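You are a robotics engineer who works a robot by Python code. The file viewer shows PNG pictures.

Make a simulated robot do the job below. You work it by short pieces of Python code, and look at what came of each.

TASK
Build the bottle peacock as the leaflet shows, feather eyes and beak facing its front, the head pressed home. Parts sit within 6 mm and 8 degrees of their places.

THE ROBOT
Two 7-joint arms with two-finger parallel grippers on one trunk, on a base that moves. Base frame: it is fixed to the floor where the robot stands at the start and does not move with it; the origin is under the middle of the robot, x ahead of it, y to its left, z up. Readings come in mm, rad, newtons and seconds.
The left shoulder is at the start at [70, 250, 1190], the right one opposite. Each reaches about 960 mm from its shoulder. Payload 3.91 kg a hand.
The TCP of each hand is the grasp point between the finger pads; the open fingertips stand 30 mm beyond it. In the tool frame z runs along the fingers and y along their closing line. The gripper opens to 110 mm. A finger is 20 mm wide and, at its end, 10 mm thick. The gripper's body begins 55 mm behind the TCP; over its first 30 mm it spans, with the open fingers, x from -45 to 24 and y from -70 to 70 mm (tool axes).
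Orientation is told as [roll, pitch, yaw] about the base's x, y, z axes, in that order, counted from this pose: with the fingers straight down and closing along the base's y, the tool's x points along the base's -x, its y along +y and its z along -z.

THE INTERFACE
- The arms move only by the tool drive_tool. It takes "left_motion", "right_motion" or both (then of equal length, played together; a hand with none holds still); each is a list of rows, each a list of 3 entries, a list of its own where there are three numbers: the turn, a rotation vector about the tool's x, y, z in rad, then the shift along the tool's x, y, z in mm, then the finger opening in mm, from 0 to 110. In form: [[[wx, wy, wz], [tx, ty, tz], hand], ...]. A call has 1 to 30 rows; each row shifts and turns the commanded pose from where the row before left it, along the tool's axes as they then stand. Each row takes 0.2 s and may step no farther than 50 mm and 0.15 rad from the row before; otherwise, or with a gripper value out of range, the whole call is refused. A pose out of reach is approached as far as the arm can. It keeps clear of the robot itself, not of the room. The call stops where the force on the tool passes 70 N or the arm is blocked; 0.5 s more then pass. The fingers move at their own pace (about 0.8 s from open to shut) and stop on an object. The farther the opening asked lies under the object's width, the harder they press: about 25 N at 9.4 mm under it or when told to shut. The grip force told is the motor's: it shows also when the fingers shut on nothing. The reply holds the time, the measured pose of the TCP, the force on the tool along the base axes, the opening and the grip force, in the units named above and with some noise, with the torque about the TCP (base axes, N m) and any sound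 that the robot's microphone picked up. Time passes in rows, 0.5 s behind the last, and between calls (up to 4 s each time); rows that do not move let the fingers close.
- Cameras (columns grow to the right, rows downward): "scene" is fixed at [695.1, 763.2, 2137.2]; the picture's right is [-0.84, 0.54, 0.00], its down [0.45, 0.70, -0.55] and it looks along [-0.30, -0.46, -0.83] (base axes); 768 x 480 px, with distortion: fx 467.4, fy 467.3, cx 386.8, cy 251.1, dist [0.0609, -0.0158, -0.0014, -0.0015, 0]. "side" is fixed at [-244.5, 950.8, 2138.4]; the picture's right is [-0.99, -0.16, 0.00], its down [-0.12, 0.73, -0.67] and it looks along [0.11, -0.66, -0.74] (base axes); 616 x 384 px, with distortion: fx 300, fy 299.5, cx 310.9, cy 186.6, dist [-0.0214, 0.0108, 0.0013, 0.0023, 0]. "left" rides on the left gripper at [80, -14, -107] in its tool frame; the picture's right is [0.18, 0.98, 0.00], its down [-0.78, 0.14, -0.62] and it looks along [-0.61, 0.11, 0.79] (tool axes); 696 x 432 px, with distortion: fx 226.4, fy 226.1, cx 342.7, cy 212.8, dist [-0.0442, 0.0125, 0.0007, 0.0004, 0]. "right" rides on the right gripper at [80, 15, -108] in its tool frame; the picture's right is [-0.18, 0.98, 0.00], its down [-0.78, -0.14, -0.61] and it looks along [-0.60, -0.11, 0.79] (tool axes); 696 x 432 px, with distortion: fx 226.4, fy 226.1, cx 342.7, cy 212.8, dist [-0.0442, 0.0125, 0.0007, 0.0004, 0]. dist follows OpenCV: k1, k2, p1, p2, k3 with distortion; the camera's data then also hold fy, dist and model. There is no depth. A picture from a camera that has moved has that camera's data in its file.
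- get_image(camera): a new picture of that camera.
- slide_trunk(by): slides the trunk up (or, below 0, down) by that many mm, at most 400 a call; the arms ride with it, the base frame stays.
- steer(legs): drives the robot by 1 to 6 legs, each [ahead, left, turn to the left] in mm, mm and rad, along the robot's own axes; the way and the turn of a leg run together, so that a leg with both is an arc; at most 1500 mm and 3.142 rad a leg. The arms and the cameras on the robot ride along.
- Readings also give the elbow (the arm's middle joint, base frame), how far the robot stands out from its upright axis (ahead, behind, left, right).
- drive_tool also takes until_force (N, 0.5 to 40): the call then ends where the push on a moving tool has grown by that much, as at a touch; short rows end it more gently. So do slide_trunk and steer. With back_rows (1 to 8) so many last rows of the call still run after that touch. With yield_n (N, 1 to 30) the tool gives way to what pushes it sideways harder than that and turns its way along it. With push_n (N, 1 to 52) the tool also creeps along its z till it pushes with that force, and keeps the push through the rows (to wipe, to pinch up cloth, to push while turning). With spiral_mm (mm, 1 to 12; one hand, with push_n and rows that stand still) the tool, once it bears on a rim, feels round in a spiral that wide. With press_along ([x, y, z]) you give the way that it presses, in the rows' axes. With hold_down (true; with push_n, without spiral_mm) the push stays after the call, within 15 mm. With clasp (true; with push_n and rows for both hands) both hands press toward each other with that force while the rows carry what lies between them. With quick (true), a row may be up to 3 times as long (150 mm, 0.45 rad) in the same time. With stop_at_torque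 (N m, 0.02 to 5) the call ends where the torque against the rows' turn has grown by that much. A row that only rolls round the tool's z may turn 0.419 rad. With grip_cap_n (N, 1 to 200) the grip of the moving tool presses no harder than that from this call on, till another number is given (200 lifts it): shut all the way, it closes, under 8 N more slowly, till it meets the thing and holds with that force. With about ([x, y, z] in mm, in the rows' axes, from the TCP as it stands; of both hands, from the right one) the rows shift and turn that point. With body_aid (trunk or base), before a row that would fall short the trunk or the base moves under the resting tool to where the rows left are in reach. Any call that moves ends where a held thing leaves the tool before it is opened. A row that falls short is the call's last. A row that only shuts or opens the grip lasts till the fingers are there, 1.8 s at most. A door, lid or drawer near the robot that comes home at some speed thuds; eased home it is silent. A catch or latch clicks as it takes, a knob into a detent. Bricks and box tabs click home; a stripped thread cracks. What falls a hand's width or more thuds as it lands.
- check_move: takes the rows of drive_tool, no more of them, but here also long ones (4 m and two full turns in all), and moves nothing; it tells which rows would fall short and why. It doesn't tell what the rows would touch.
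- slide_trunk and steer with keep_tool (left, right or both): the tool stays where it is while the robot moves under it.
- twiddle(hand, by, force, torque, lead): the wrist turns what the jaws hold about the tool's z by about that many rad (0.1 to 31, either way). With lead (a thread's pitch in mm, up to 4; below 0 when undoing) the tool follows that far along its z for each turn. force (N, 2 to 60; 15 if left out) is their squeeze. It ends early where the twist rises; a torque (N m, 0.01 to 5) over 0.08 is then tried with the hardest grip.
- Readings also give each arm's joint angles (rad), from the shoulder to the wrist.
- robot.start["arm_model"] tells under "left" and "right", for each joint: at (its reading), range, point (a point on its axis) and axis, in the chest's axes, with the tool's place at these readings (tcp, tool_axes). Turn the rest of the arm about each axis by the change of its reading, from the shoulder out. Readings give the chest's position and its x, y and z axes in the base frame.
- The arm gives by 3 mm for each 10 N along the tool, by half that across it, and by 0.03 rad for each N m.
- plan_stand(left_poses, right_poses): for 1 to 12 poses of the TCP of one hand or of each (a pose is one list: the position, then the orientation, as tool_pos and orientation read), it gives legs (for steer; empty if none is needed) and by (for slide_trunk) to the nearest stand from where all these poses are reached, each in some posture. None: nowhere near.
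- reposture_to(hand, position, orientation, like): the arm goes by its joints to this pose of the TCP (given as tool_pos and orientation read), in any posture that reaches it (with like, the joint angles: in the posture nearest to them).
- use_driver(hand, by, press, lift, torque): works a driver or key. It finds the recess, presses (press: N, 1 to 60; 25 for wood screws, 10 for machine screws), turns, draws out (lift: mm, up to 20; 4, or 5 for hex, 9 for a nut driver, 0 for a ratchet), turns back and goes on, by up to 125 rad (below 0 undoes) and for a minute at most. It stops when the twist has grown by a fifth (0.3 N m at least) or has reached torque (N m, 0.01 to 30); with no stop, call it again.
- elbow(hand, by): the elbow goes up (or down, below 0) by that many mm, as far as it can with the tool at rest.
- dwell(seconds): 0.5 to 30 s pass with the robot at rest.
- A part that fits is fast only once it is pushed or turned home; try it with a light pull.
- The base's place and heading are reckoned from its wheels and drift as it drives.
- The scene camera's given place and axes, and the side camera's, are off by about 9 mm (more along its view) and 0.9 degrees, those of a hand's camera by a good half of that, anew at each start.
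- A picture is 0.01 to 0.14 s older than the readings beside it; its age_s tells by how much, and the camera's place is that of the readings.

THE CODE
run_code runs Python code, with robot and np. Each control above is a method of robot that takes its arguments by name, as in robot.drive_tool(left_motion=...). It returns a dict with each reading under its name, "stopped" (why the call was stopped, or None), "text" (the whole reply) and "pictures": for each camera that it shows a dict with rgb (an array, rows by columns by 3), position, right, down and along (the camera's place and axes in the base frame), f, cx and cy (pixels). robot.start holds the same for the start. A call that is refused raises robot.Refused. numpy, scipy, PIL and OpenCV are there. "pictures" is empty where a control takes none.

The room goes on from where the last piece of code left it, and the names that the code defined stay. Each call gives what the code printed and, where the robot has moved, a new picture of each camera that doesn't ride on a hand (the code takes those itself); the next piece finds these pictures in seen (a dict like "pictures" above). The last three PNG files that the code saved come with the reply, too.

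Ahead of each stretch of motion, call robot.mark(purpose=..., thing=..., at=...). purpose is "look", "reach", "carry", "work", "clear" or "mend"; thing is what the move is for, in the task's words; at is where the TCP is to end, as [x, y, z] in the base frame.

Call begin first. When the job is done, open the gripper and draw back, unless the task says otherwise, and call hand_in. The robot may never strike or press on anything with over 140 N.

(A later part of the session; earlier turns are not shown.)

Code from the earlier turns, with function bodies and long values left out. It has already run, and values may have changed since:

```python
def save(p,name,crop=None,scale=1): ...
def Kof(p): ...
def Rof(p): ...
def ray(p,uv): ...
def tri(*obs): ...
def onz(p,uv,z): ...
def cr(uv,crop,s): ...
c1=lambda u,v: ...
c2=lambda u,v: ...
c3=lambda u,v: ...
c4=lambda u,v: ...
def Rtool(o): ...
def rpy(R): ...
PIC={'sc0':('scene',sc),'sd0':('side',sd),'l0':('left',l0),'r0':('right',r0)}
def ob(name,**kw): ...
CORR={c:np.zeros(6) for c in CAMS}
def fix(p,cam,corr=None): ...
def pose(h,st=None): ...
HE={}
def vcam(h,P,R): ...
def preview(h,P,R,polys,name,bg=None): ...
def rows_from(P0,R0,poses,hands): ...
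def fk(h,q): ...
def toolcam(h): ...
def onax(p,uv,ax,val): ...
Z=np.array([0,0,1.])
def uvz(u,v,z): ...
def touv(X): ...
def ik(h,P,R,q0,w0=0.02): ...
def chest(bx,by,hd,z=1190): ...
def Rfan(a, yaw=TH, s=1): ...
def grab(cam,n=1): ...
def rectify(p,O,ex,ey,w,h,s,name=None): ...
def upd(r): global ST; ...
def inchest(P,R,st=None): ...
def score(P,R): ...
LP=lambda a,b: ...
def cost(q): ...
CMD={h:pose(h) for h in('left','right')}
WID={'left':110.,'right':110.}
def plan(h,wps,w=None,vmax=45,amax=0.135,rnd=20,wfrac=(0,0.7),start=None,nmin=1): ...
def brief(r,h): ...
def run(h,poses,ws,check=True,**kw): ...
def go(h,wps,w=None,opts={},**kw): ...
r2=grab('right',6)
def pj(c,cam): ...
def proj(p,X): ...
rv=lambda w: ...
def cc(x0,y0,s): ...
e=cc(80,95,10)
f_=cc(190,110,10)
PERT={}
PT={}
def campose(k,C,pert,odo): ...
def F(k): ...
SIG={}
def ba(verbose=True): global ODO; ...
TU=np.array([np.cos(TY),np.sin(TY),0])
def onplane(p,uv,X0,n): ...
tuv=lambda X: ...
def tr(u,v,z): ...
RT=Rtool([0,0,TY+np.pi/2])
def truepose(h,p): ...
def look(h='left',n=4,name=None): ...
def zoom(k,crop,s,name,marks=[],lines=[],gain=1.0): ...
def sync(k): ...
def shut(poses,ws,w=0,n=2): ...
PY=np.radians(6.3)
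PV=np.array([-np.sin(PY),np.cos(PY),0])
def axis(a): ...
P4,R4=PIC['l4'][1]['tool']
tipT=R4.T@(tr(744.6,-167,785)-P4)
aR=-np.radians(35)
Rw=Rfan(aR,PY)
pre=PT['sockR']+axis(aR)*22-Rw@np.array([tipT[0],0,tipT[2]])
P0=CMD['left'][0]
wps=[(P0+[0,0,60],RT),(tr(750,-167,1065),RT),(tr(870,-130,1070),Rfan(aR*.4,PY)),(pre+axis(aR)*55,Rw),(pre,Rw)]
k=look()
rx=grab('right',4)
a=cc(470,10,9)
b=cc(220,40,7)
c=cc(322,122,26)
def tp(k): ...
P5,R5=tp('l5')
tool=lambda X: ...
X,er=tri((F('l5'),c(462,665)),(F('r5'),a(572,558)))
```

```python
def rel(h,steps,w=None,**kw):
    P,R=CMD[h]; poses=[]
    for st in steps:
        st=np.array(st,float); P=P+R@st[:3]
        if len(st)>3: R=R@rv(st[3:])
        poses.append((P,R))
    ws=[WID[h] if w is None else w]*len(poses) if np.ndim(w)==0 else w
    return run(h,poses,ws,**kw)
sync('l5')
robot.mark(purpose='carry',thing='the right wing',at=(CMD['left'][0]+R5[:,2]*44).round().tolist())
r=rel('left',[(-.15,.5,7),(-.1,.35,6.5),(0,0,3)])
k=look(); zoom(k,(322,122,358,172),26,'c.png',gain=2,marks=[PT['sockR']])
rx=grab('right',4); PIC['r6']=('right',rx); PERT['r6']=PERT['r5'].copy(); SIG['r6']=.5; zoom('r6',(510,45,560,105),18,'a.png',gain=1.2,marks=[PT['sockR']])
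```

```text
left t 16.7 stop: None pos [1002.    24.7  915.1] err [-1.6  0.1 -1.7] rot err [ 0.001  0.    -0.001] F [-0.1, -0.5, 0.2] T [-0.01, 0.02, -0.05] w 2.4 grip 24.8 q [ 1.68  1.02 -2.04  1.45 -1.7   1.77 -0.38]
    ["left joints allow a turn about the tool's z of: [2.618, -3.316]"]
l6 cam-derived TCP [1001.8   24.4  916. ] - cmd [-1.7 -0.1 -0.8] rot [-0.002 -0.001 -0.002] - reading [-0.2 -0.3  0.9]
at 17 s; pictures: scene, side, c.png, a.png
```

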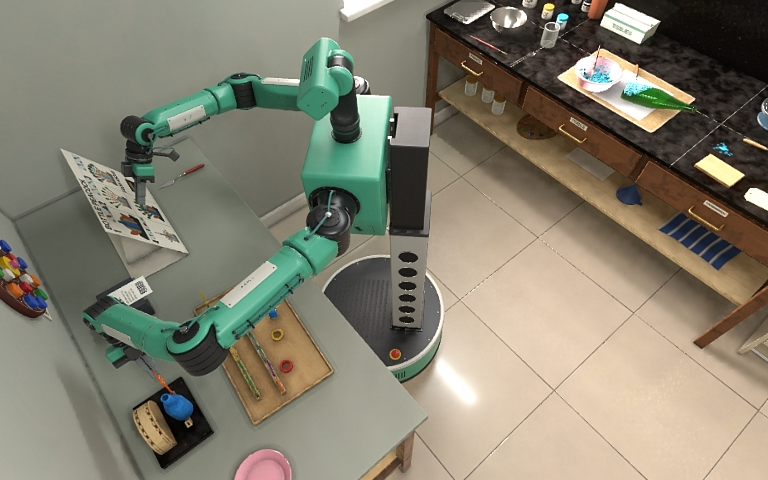

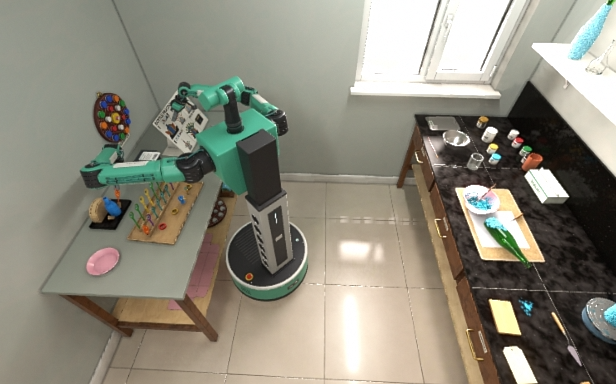

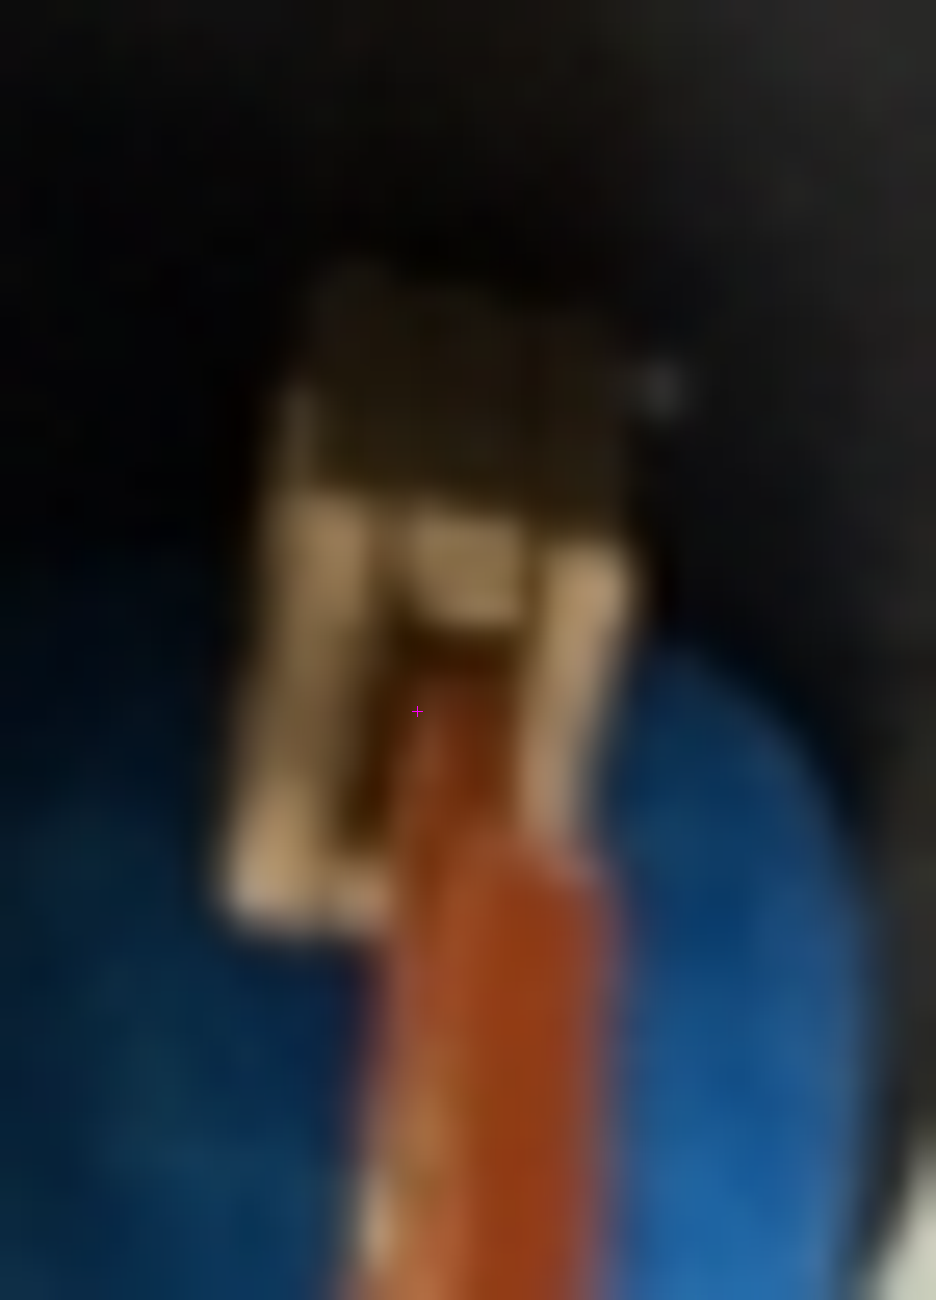

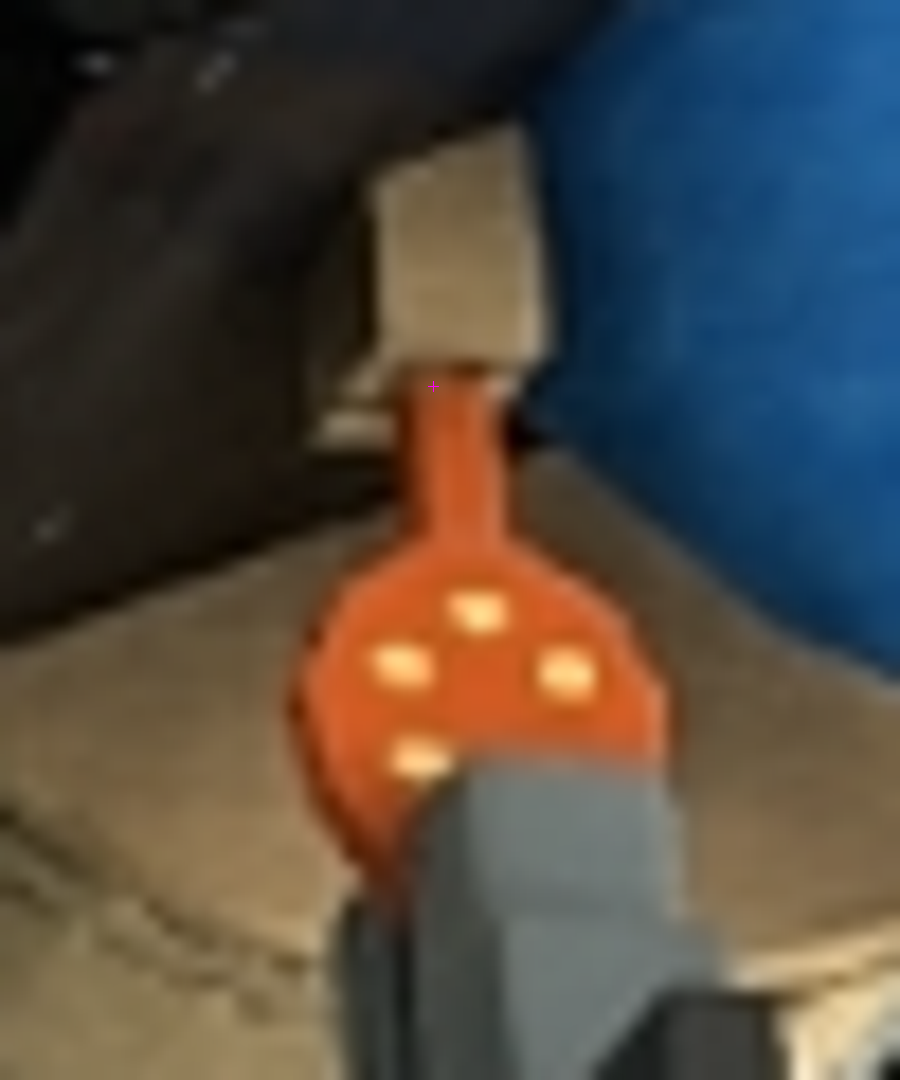

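```python
sync('l6'); Pstart=CMD['left'][0].copy()
r=rel('left',[(0,-.2,2),(0,0,2),(0,0,2),(0,0,4),(0,0,4),(0,0,4),(0,0,3)]+[(0,0,2)]*6,opts=None) if False else rel('left',[(0,-.2,2),(0,0,2),(0,0,2),(0,0,4),(0,0,4),(0,0,4),(0,0,3)]+[(0,0,2)]*6,until_force=4)
k=look(); print('went',CMD['left'][1].T@(PIC[k][1]['tool'][0]-Pstart))
zoom(k,(312,122,368,192),16,'c.png',gain=2)
rx=grab('right',4); save(rx,'a.png',crop=(500,35,570,105),scale=14)
```

```text
left t 19.5 stop: stopped in row 12 (left hand): the force on the tool changed by as much as was asked; the commanded pose now lies on the row's line, as far along as the tool got pos [1001.3   38.7  894.4] err [ 1.4 -4.6  5.4] rot err [ 0.002 -0.     0.   ] F [1.4, -0.7, 1.3] T [0.05, -0.08, -0.07] w 2.4 grip 24.8 q [ 1.64  1.04 -2.04  1.45 -1.72  1.74 -0.38]
    ["left joints allow a turn about the tool's z of: [2.618, -3.316]", "stopped in row 12 (left hand): the force on the tool changed by as much as was asked; the commanded pose now lies on the row's line, as far along as the tool got"]
l7 cam-derived TCP [1000.1   37.8  897. ] - cmd [-1.2 -0.9  2.6] rot [-0.001  0.    -0.001] - reading [-1.2 -0.9  2.6]
went [-0.017  0.147 23.3  ]
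at 20 s; pictures: scene, side, c.png, a.png
```

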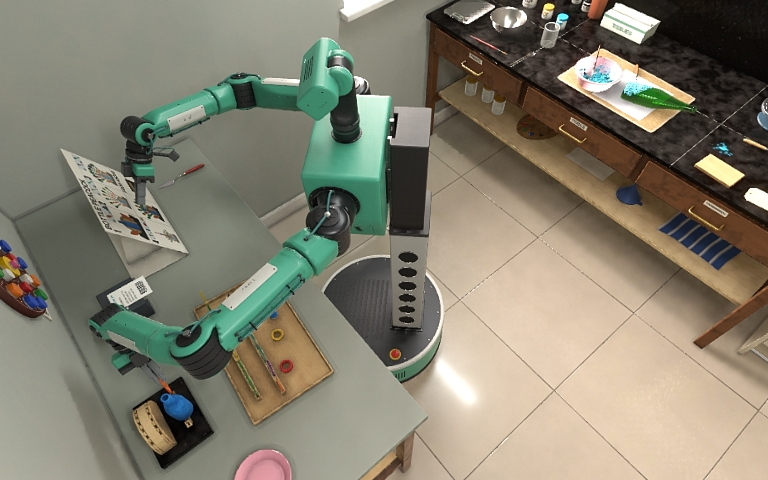

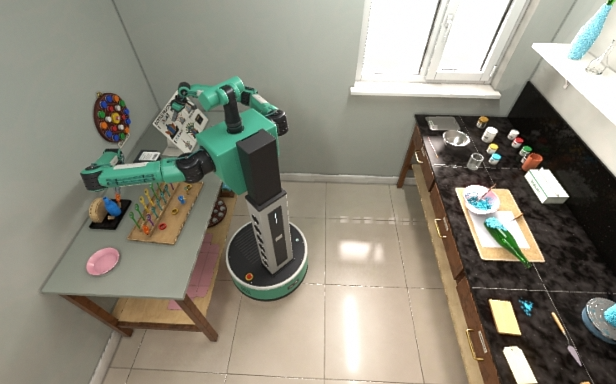

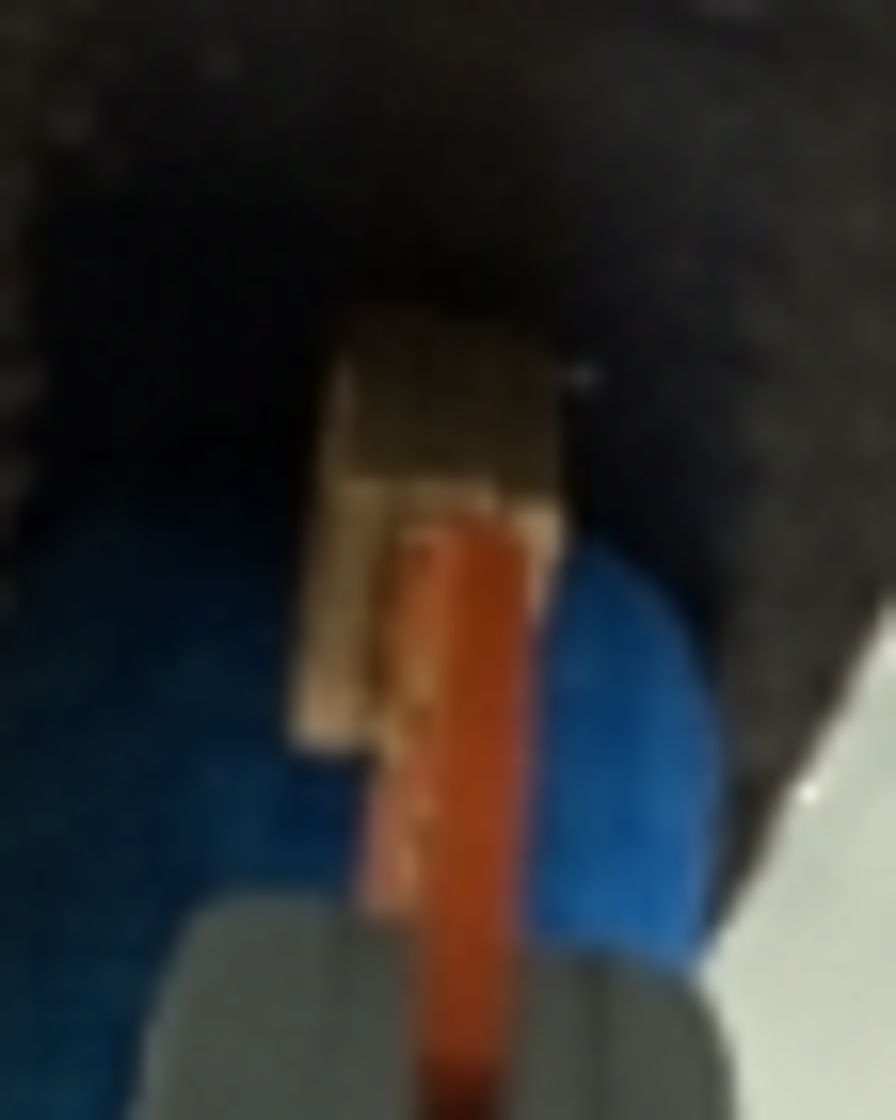

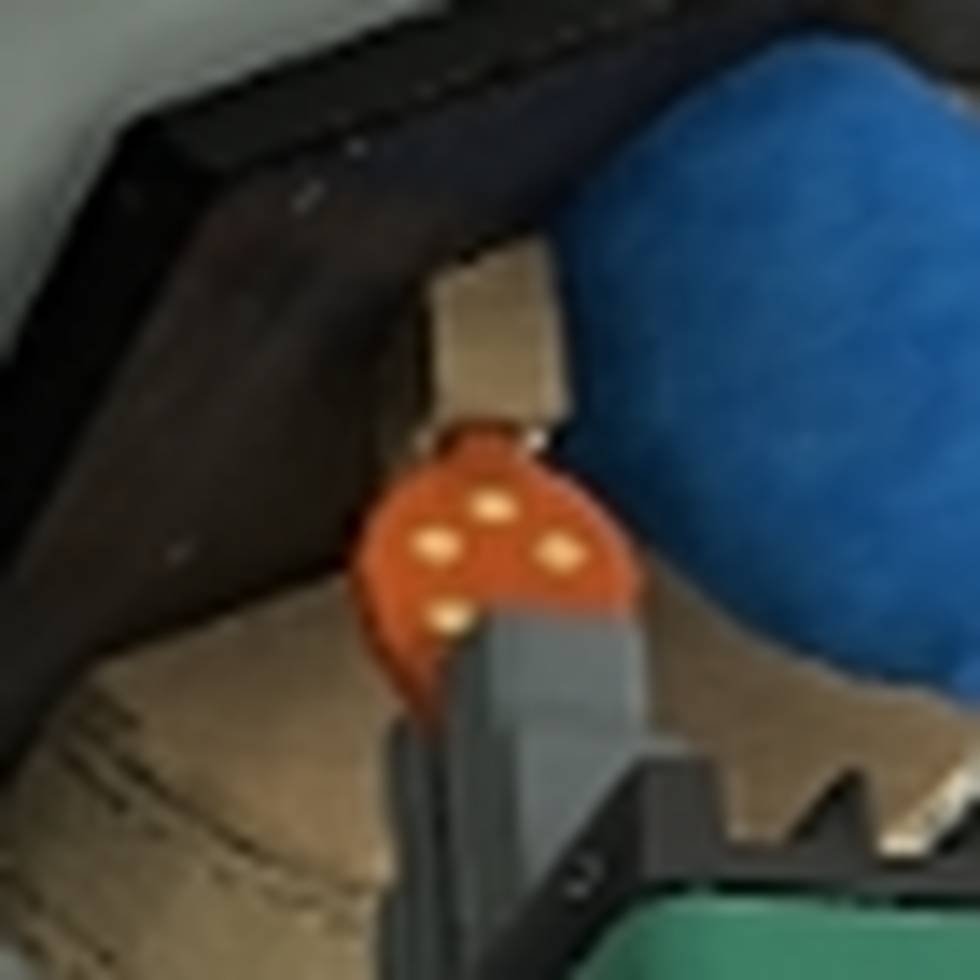

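```python
zoom('l5',(400,70,696,290),5,'a.png',gain=1.2)
zoom('l7',(400,70,696,310),5,'b.png',gain=1.2)
```

```text
at 20 s; pictures: a.png, b.png
```

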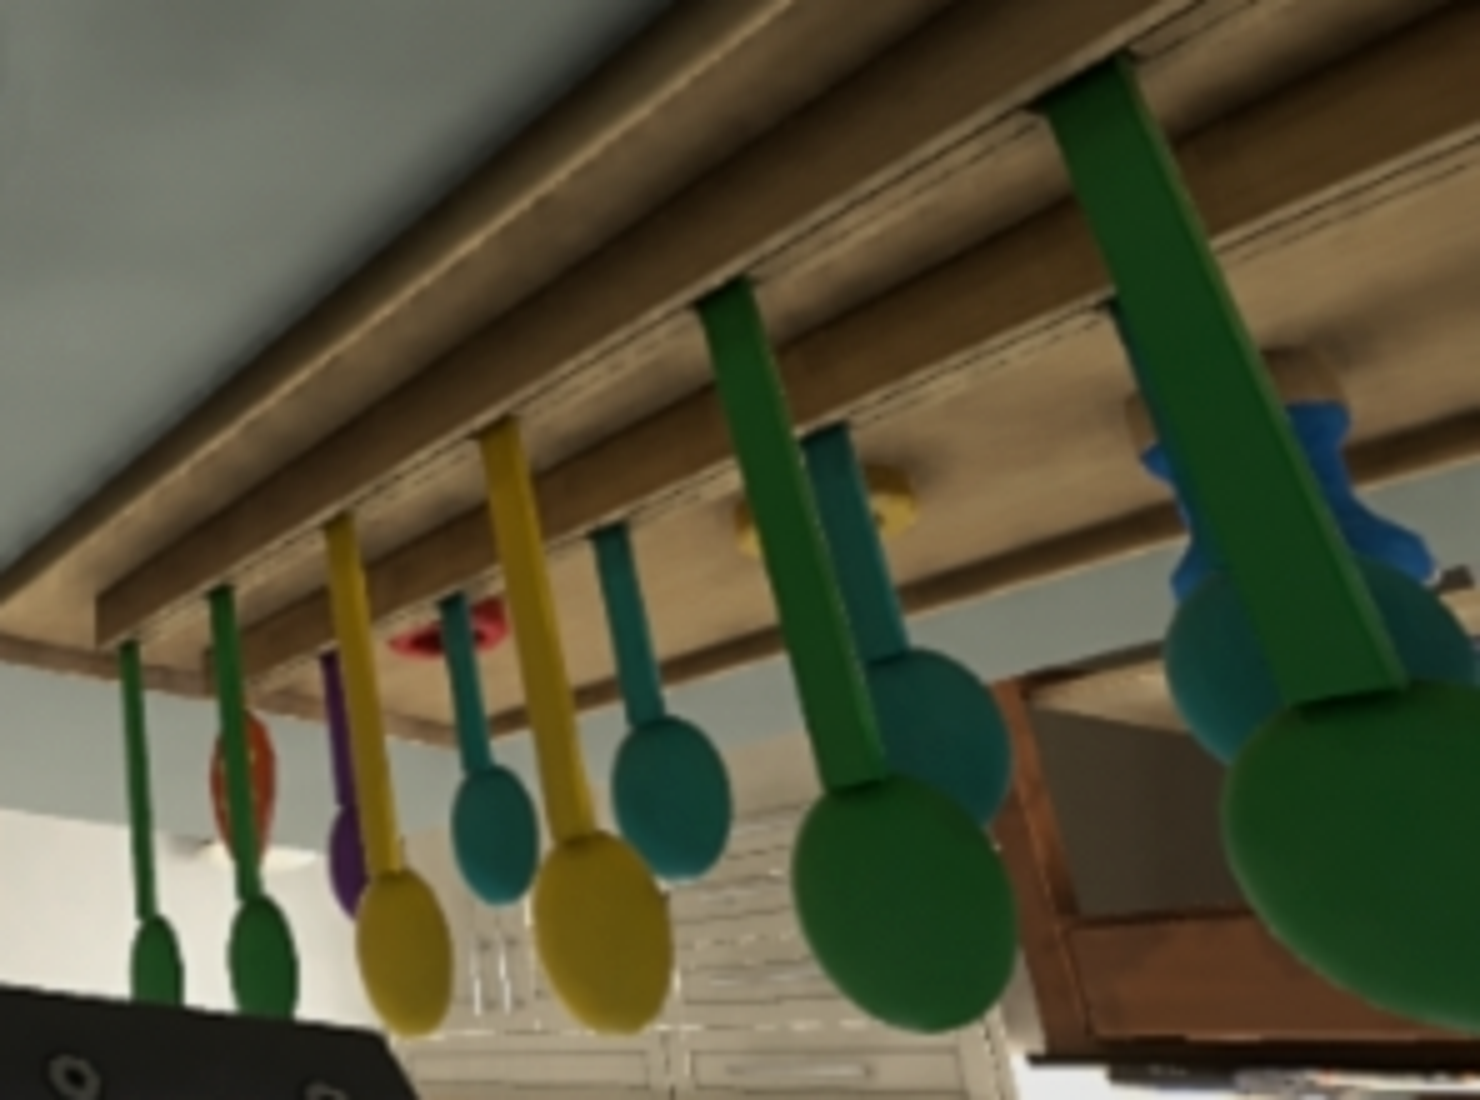

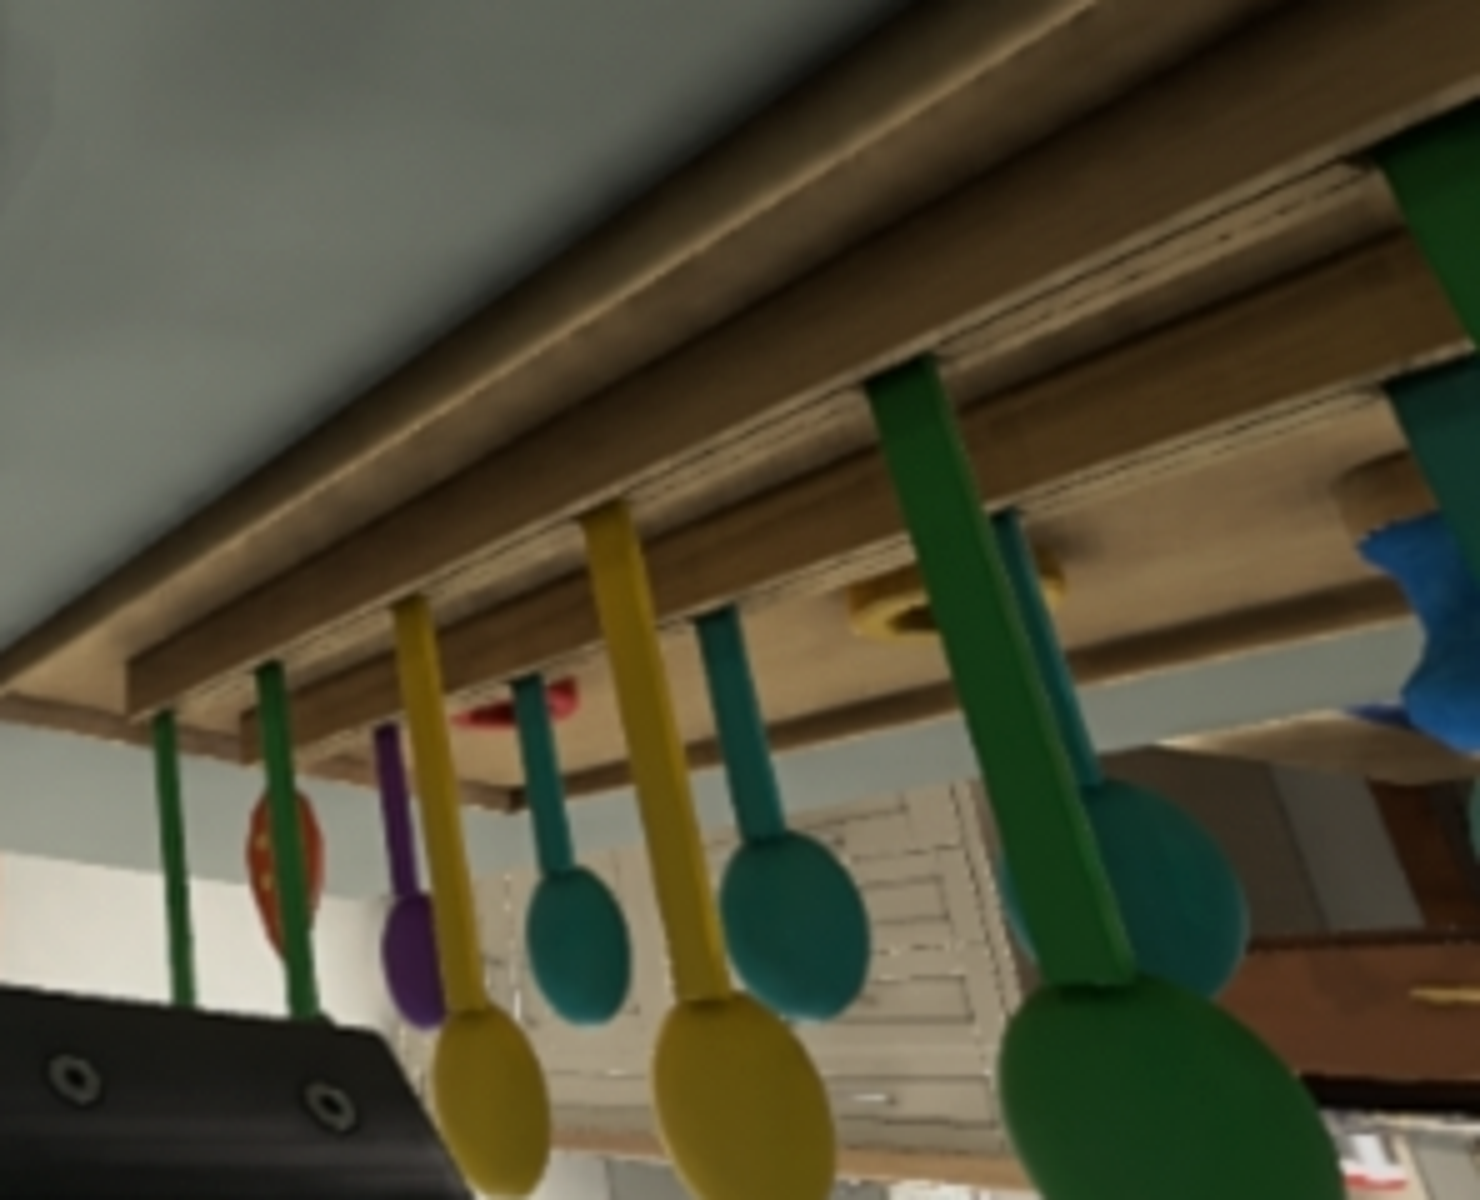

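```python
a=cc(400,70,5)
for n,uv in dict(B1=(1083,82),B2=(725,290),B3=(500,425),B4=(342,517),B5=(220,590),B6=(130,645),F3=(826,432),F4=(610,530),F5=(455,597),F6=(330,655)).items():
    u0=810 if n[0]=='B' else 745
    print(n,'root',tuv(onz(F('l5'),a(*uv),804)),tuv(onplane(F('l5'),a(*uv),tr(u0,0,0),TU)))
for n,p5,p0 in [('B2',(905,903),e(780,1185)),('B3',(603,933),e(1060,1222)),('B6',(157,970),f_(785,1165)),('F4',(671,797),f_(142,703))]:
    X,er=tri((F('l5'),a(*p5)),(F('l0'),p0)); print(n,'bowl',tuv(X),er)
for n,u0,uvs in [('B2',804,[(930,1031),(855,785),(792,890),(1018,915)]),('B3',804,[(615,1034),(575,840),(533,925),(673,940)]),('B4',804,[(412,1036),(387,872)]),('F4',741,[(682,880),(645,720)]),('F5',741,[(500,904),(478,768)])]:
    print(n,[tuv(onplane(F('l5'),a(*uv),tr(u0,0,0),TU)) for uv in uvs])
```

```text
B1 root [809.  -88.8 804. ] [810.  -89.1 804.8]
B2 root [809.9 -37.4 804. ] [810.  -37.5 804.1]
B3 root [809.8  14.6 804. ] [810.   14.4 804.1]
B4 root [810.8  65.3 804. ] [810.   66.2 803.4]
B5 root [811. 119. 804.] [810.  120.3 803.3]
B6 root [810.5 171.7 804. ] [810.  172.4 803.6]
F3 root [744.3 -10.7 804. ] [745.  -11.1 804.4]
F4 root [744.1  42.2 804. ] [745.   41.5 804.5]
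F5 root [745.9  92.3 804. ] [745.   93.1 803.5]
F6 root [745.3 147.6 804. ] [745.  147.9 803.8]
B2 bowl [796.6 -36.  923.1] [array([-0.2, -0. ]), array([-0.1, -0. ])]
B3 bowl [798.5  15.7 923.1] [array([0.1, 0. ]), array([0.1, 0. ])]
B6 bowl [802.4 170.5 920.4] [array([-0.2,  0.1]), array([-0.1, -0.1])]
F4 bowl [739.3  41.5 878.9] [array([-0.2, -0. ]), array([-0.1, -0.1])]
B2 [array([804. , -40. , 944.7]), array([804. , -37.1, 904. ]), array([804. , -24.5, 920.3]), array([804. , -53.8, 928.1])]
B3 [array([804. ,  11.6, 944.3]), array([804. ,  14.9, 904.2]), array([804. ,  27.1, 920.9]), array([804. ,  -2.6, 927. ])]
B4 [array([804. ,  62.8, 943.8]), array([804. ,  66.8, 903.1])]
F4 [array([741. ,  40.5, 900.5]), array([741. ,  43.4, 858. ])]
F5 [array([741. ,  92.8, 899.9]), array([741. ,  95.4, 858.3])]
at 20 s; pictures: none, as the robot has not moved
```

```python
sync('l7')
def release_path(h,wps,w_open=16,w_end=None,**kw):
    P,R=CMD[h]; WID0=WID[h]; WID[h]=w_open
    poses,ws=plan(h,wps,w_end if w_end is not None else w_open,wfrac=(0.3,0.7),**kw); WID[h]=WID0
    return [(P,R)]*2+poses,[w_open]*2+list(ws)
P,R=CMD['left']
robot.mark(purpose='clear',thing='the right wing',at=(P-R[:,2]*50).round().tolist())
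G=tr(744.8,198,890)
poses,ws=release_path('left',[(P-R[:,2]*55,R),(tr(930,30,1015),Rfan(aR*.5,PY)),(tr(750,190,1010),RT),(G+[0,0,45],RT)],w_open=16,w_end=24,rnd=25)
n=5
r=run('left',poses[:n],ws[:n]) if False else None
robot.mark(purpose='reach',thing='the left wing',at=G.round().tolist())
r=run('left',poses,ws)
k=look(); zoom(k,(0,0,696,432),2,'l.png',gain=1.4); zoom(k,(300,110,380,210),11,'a.png',gain=1.6,marks=[tr(745,198,804),tr(745,146,804)])
rx=grab('right',4); save(rx,'b.png',crop=(470,10,620,135),scale=8)
```

```text
left t 23.2 stop: None pos [732.2 236.6 933.7] err [-1.6  1.2 -1.3] rot err [-0.001  0.005 -0.001] F [-0.1, 0.4, 0.0] T [-0.02, -0.02, 0.0] w 24.0 grip 0.0 q [ 1.71  2.26 -1.86  2.36 -1.76  1.51 -0.73]
    ["left joints allow a turn about the tool's z of: [2.269, -3.84]"]
l8 cam-derived TCP [732.7 237.1 935.9] - cmd [-1.2  1.6  0.9] rot [ 0.001  0.004 -0.002] - reading [0.5 0.5 2.2]
at 23 s; pictures: scene, side, l.png, a.png, b.png
```

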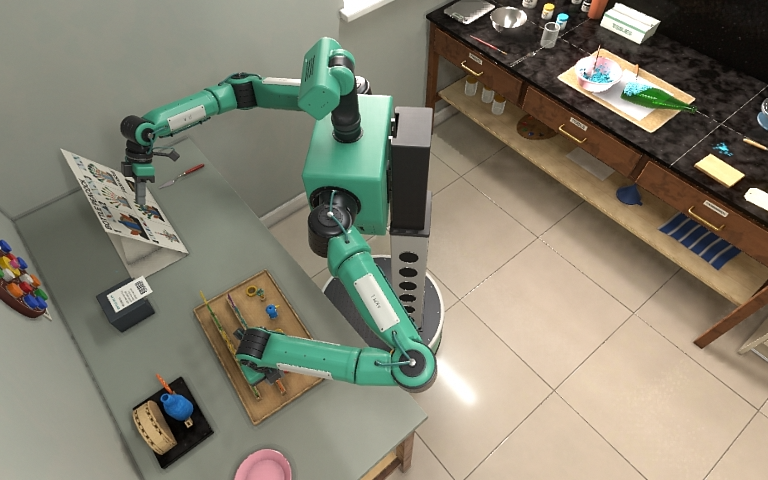

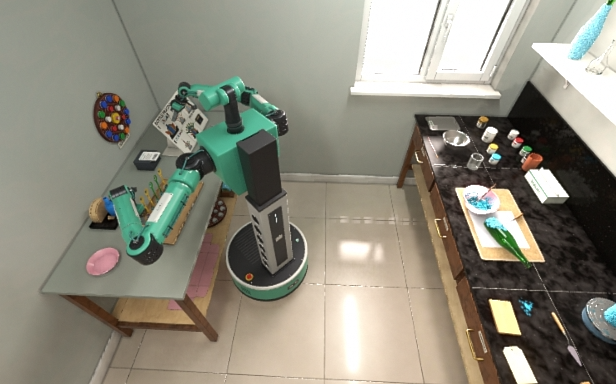

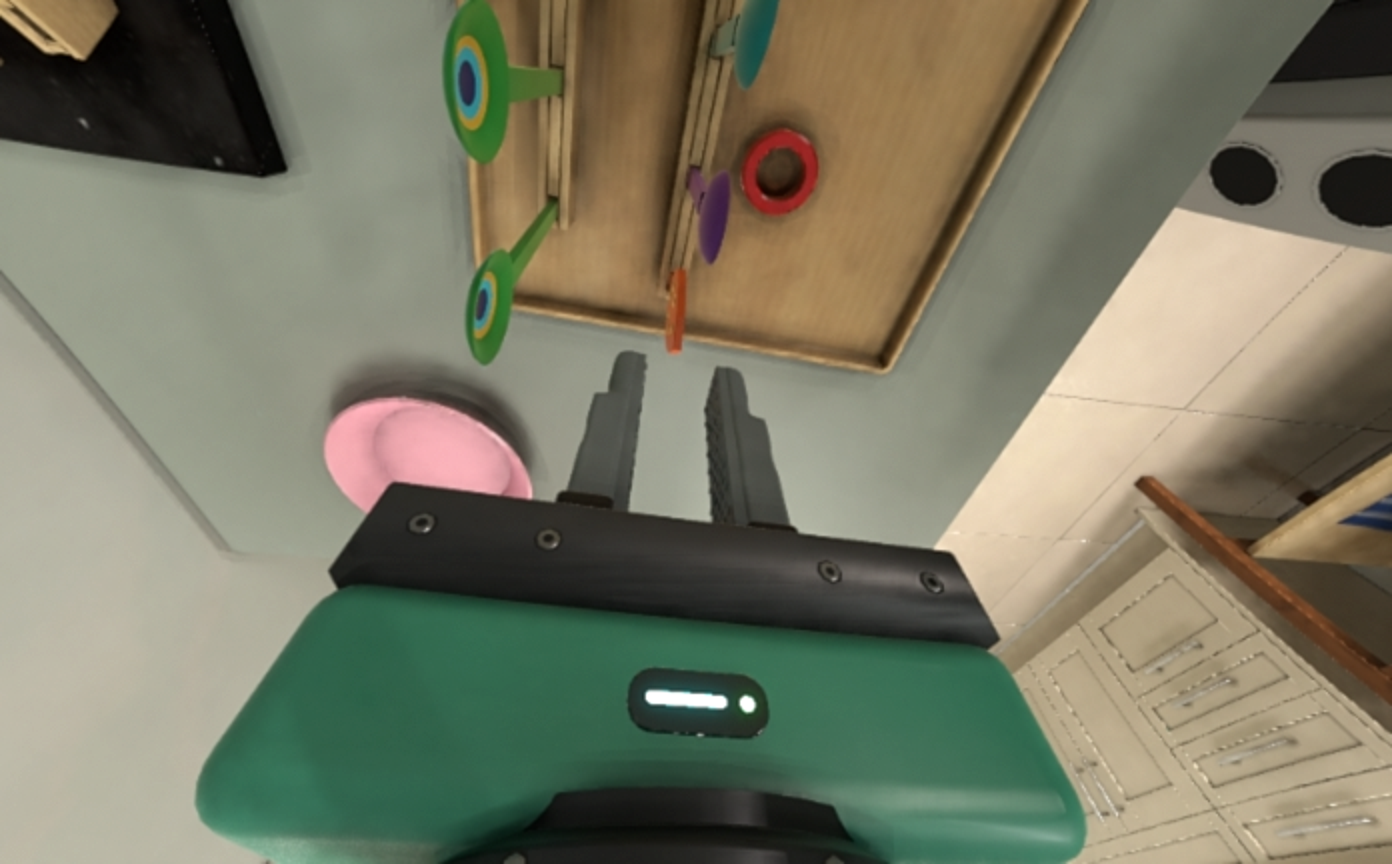

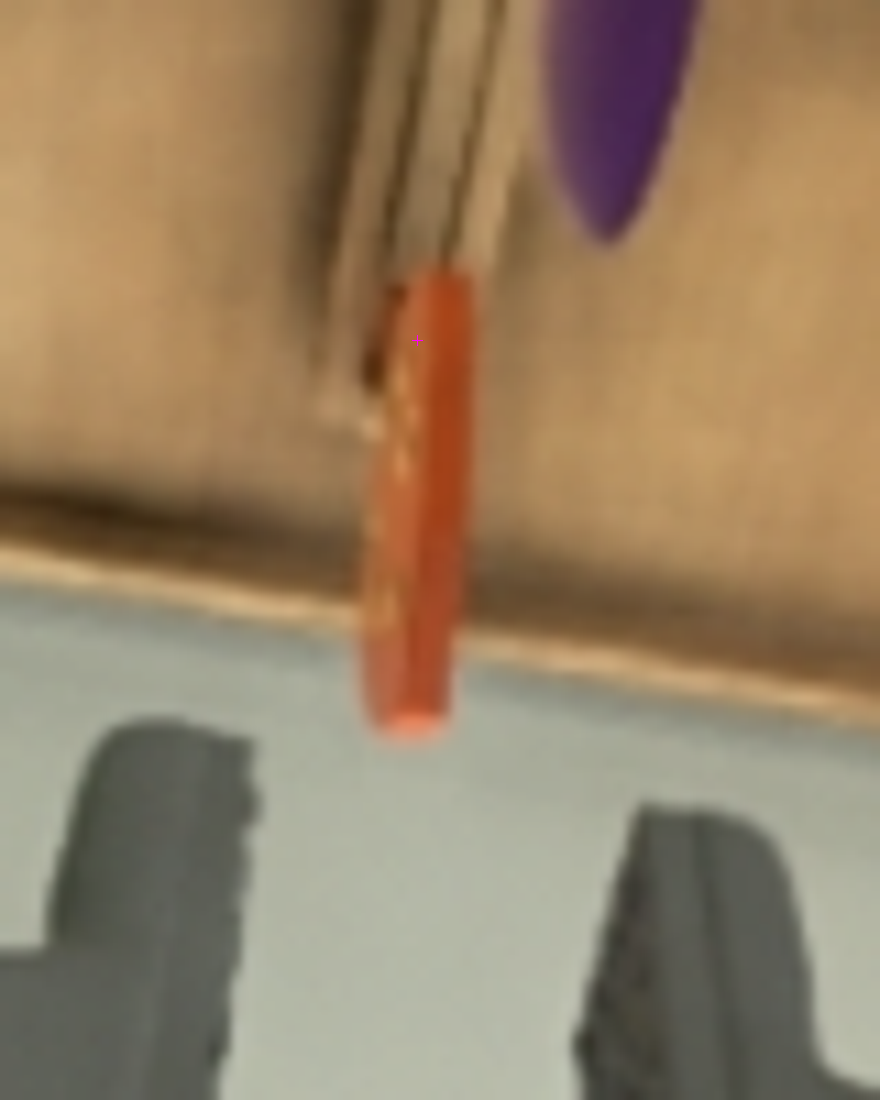

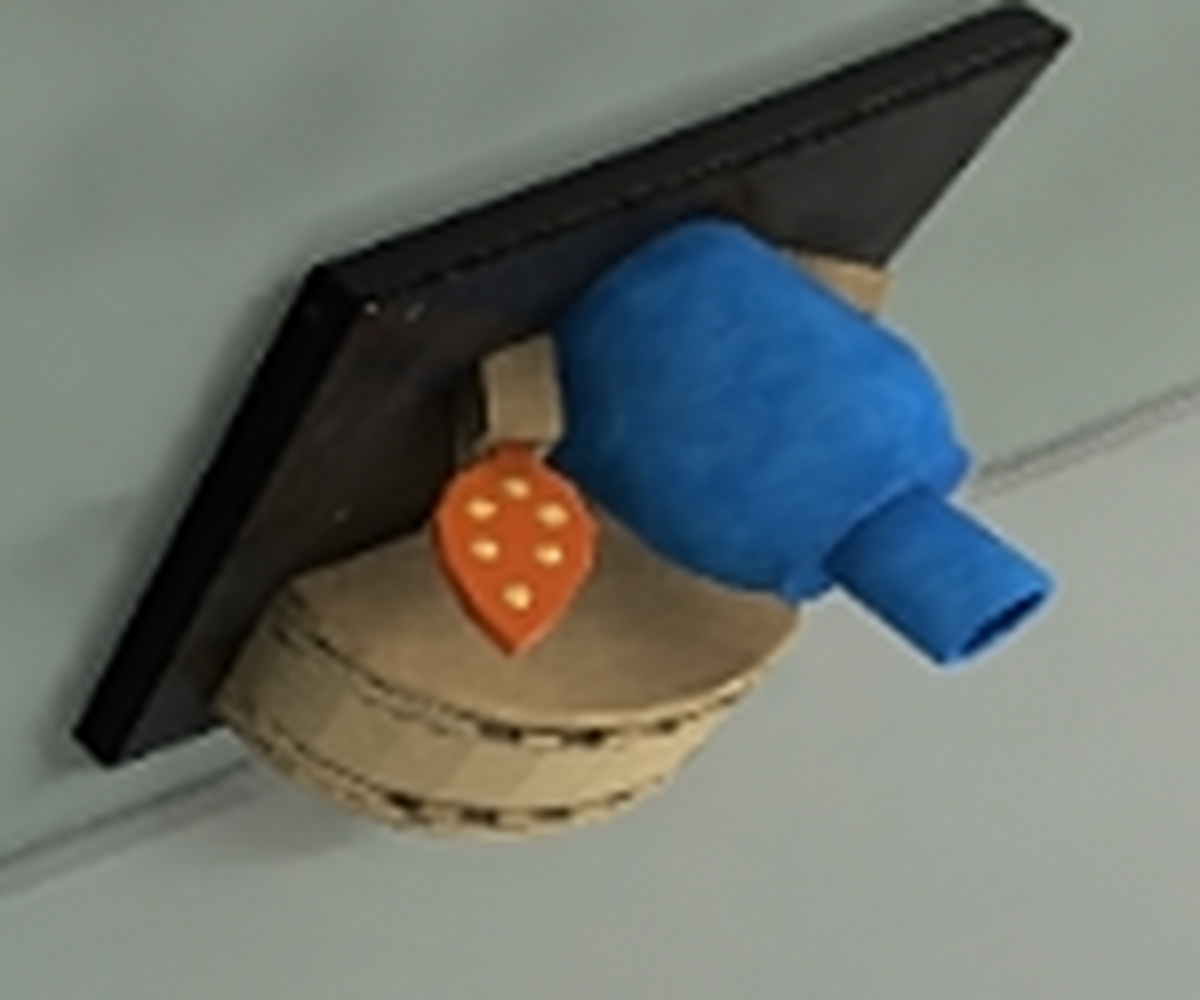

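```python
a=cc(300,110,11)
print('tip',tuv(onz(F('l8'),a(408,728),881.5)),'slot',tuv(onz(F('l8'),a(395,283),804)),tuv(onz(F('l8'),a(366,392),804)),tuv(onz(F('l8'),a(425,200),804)), 'B6 bowl',tuv(onz(F('l8'),c4(489,306),923)),'B5',tuv(onz(F('l8'),c4(476,78),923)))
ob('red',l8=c4(780,171)); ob('t2',l8=c4(887,372)); ob('bFLb',l8=c4(287,171)); ob('bFLt',l8=c4(266,177))
sync('l8')
G=tr(745,198.3,890)
poses,ws=plan('left',[(G,RT)],w=20,vmax=20)
r=run('left',*shut(poses,ws))
k=look(); zoom(k,(300,110,380,210),11,'a.png',gain=1.6,marks=[tr(745,198,804)])
```

```text
tip [744.6 199.9 881.5] slot [748.1 192.8 804. ] [749.1 204.3 804. ] [746.7 184.4 804. ] B6 bowl [803.2 172.9 923. ] B5 [802.9 118.5 923. ]
left t 25.0 stop: None pos [736.8 234.5 889.7] err [ 2.8 -1.2 -0.3] rot err [-0.011 -0.009 -0.004] F [-1.5, 0.3, 5.9] T [-0.17, -0.28, 0.01] w 2.7 grip 25.5 q [ 1.72  2.23 -2.02  2.32 -1.87  1.38 -0.72]
    ["left joints allow a turn about the tool's z of: [2.269, -4.014]"]
l9 cam-derived TCP [736.5 234.4 890. ] - cmd [ 2.5 -1.3  0. ] rot [-0.008 -0.009 -0.001] - reading [-0.3 -0.1  0.3]
at 25 s; pictures: scene, side, a.png
```

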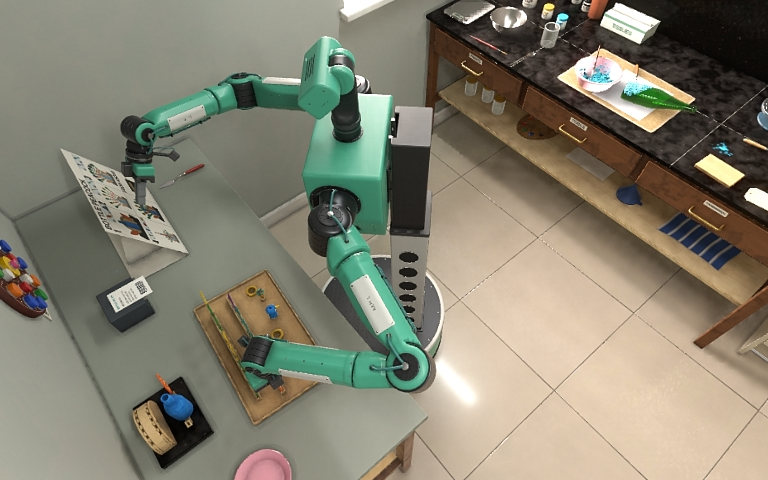

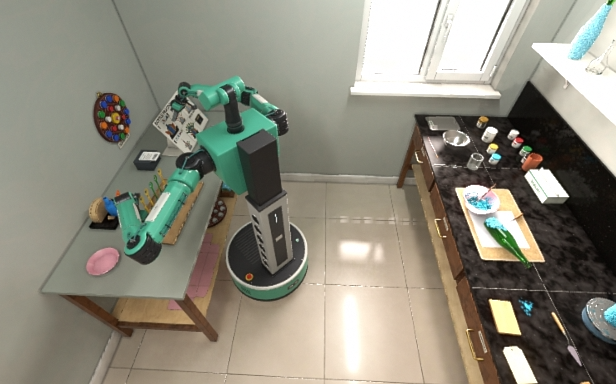

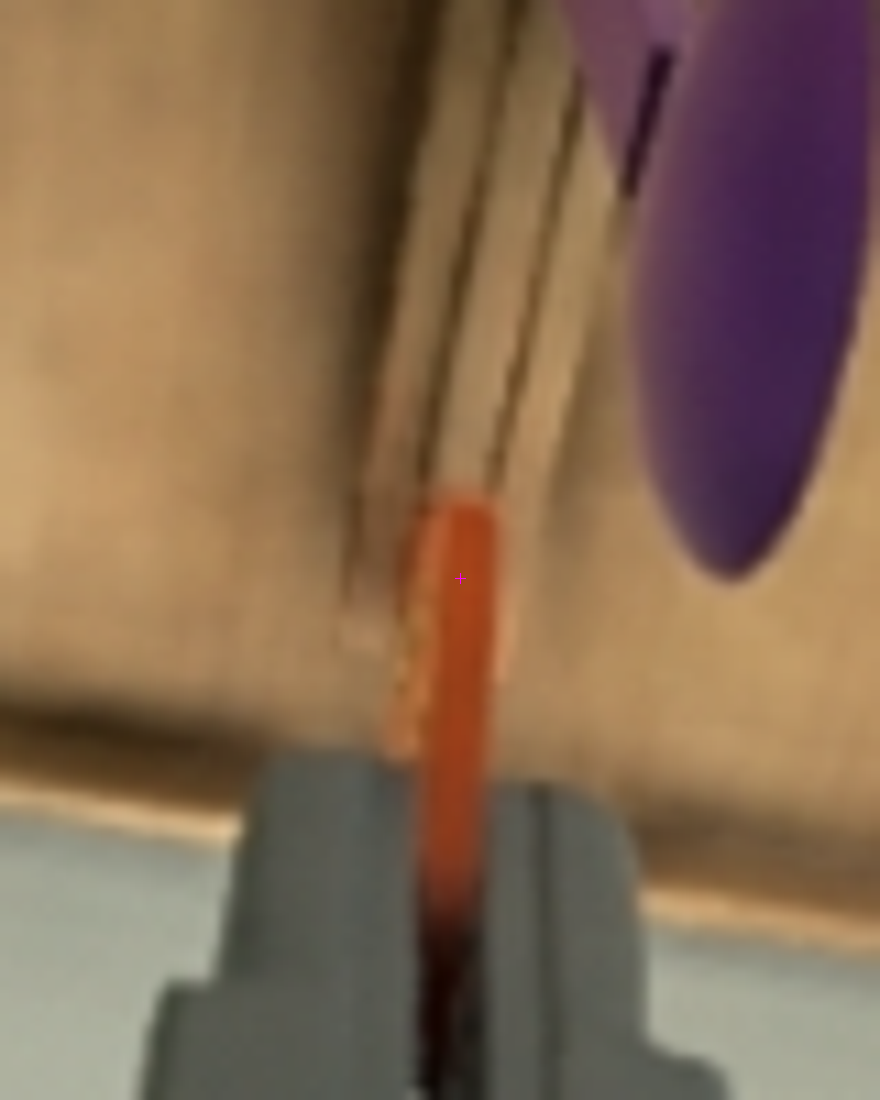

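```python
P9,R9=PIC['l9'][1]['tool']; tipT=R9.T@(tr(745.5,198.5,784)-P9); print(tipT)
aL=np.radians(35); Rw=Rfan(aL,PY); sockL=np.array([984.6,189.8,826.5]); pre=sockL+axis(aL)*10-Rw@np.array([tipT[0],0,105.8]); print(pre)
P0=CMD['left'][0]
wps=[(P0+[0,0,55],RT),(tr(760,235,975),RT),(tr(860,255,1000),Rfan(aL*.4,PY)),(pre+axis(aL)*45,Rw),(pre,Rw)]
poses,ws=plan('left',wps,rnd=25)
for P,R in poses: print(tuv(P),tuv(P+R[:,2]*106))
```

```text
[ -2.49    2.815 105.984]
[977.535 253.792 922.786]
[745.  198.3 906.6] [745.  198.3 800.6]
[746.4 201.7 942.3] [746.4 201.7 836.3]
[758.4 227.4 968.9] [758.4 227.  862.9]
[791.1 241.2 982.8] [791.4 233.2 877.1]
[830.7 249.1 992.7] [831.7 230.9 888.2]
[870.2 252.5 996.1] [871.9 223.8 894. ]
[909.2 245.3 984.4] [911.6 205.5 886.2]
[948.2 237.6 972.1] [951.2 187.  879. ]
[982.9 228.  957.3] [986.4 168.5 869.6]
[988.7 211.6 933.6] [992.3 150.9 846.8]
[989.1 204.  922.8] [992.7 143.3 836. ]
at 25 s; pictures: none, as the robot has not moved
```

```python
robot.mark(purpose='carry',thing='the left wing',at=pre.round().tolist())
r=run('left',poses,ws)
k=look(); zoom(k,(0,0,696,432),2,'l.png',gain=1.4); zoom(k,(322,122,358,172),26,'c.png',gain=1.6,marks=[sockL]); zoom(k,(210,0,410,200),6,'b.png',gain=1.5)
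```

```text
left t 27.7 stop: None pos [978.8 253.1 921.5] err [ 1.3 -0.7 -1.3] rot err [ 0.    -0.002  0.003] F [0.1, -0.3, -0.7] T [0.02, -0.02, 0.01] w 2.6 grip 24.7 q [ 2.01  1.89 -2.11  1.47 -1.1   1.23 -1.32]
    ["left joints allow a turn about the tool's z of: [1.745, -4.363]"]
l10 cam-derived TCP [978.9 254.5 924. ] - cmd [1.4 0.8 1.2] rot [-0.    -0.002  0.002] - reading [0.1 1.4 2.5]
at 28 s; pictures: scene, side, l.png, c.png, b.png
```

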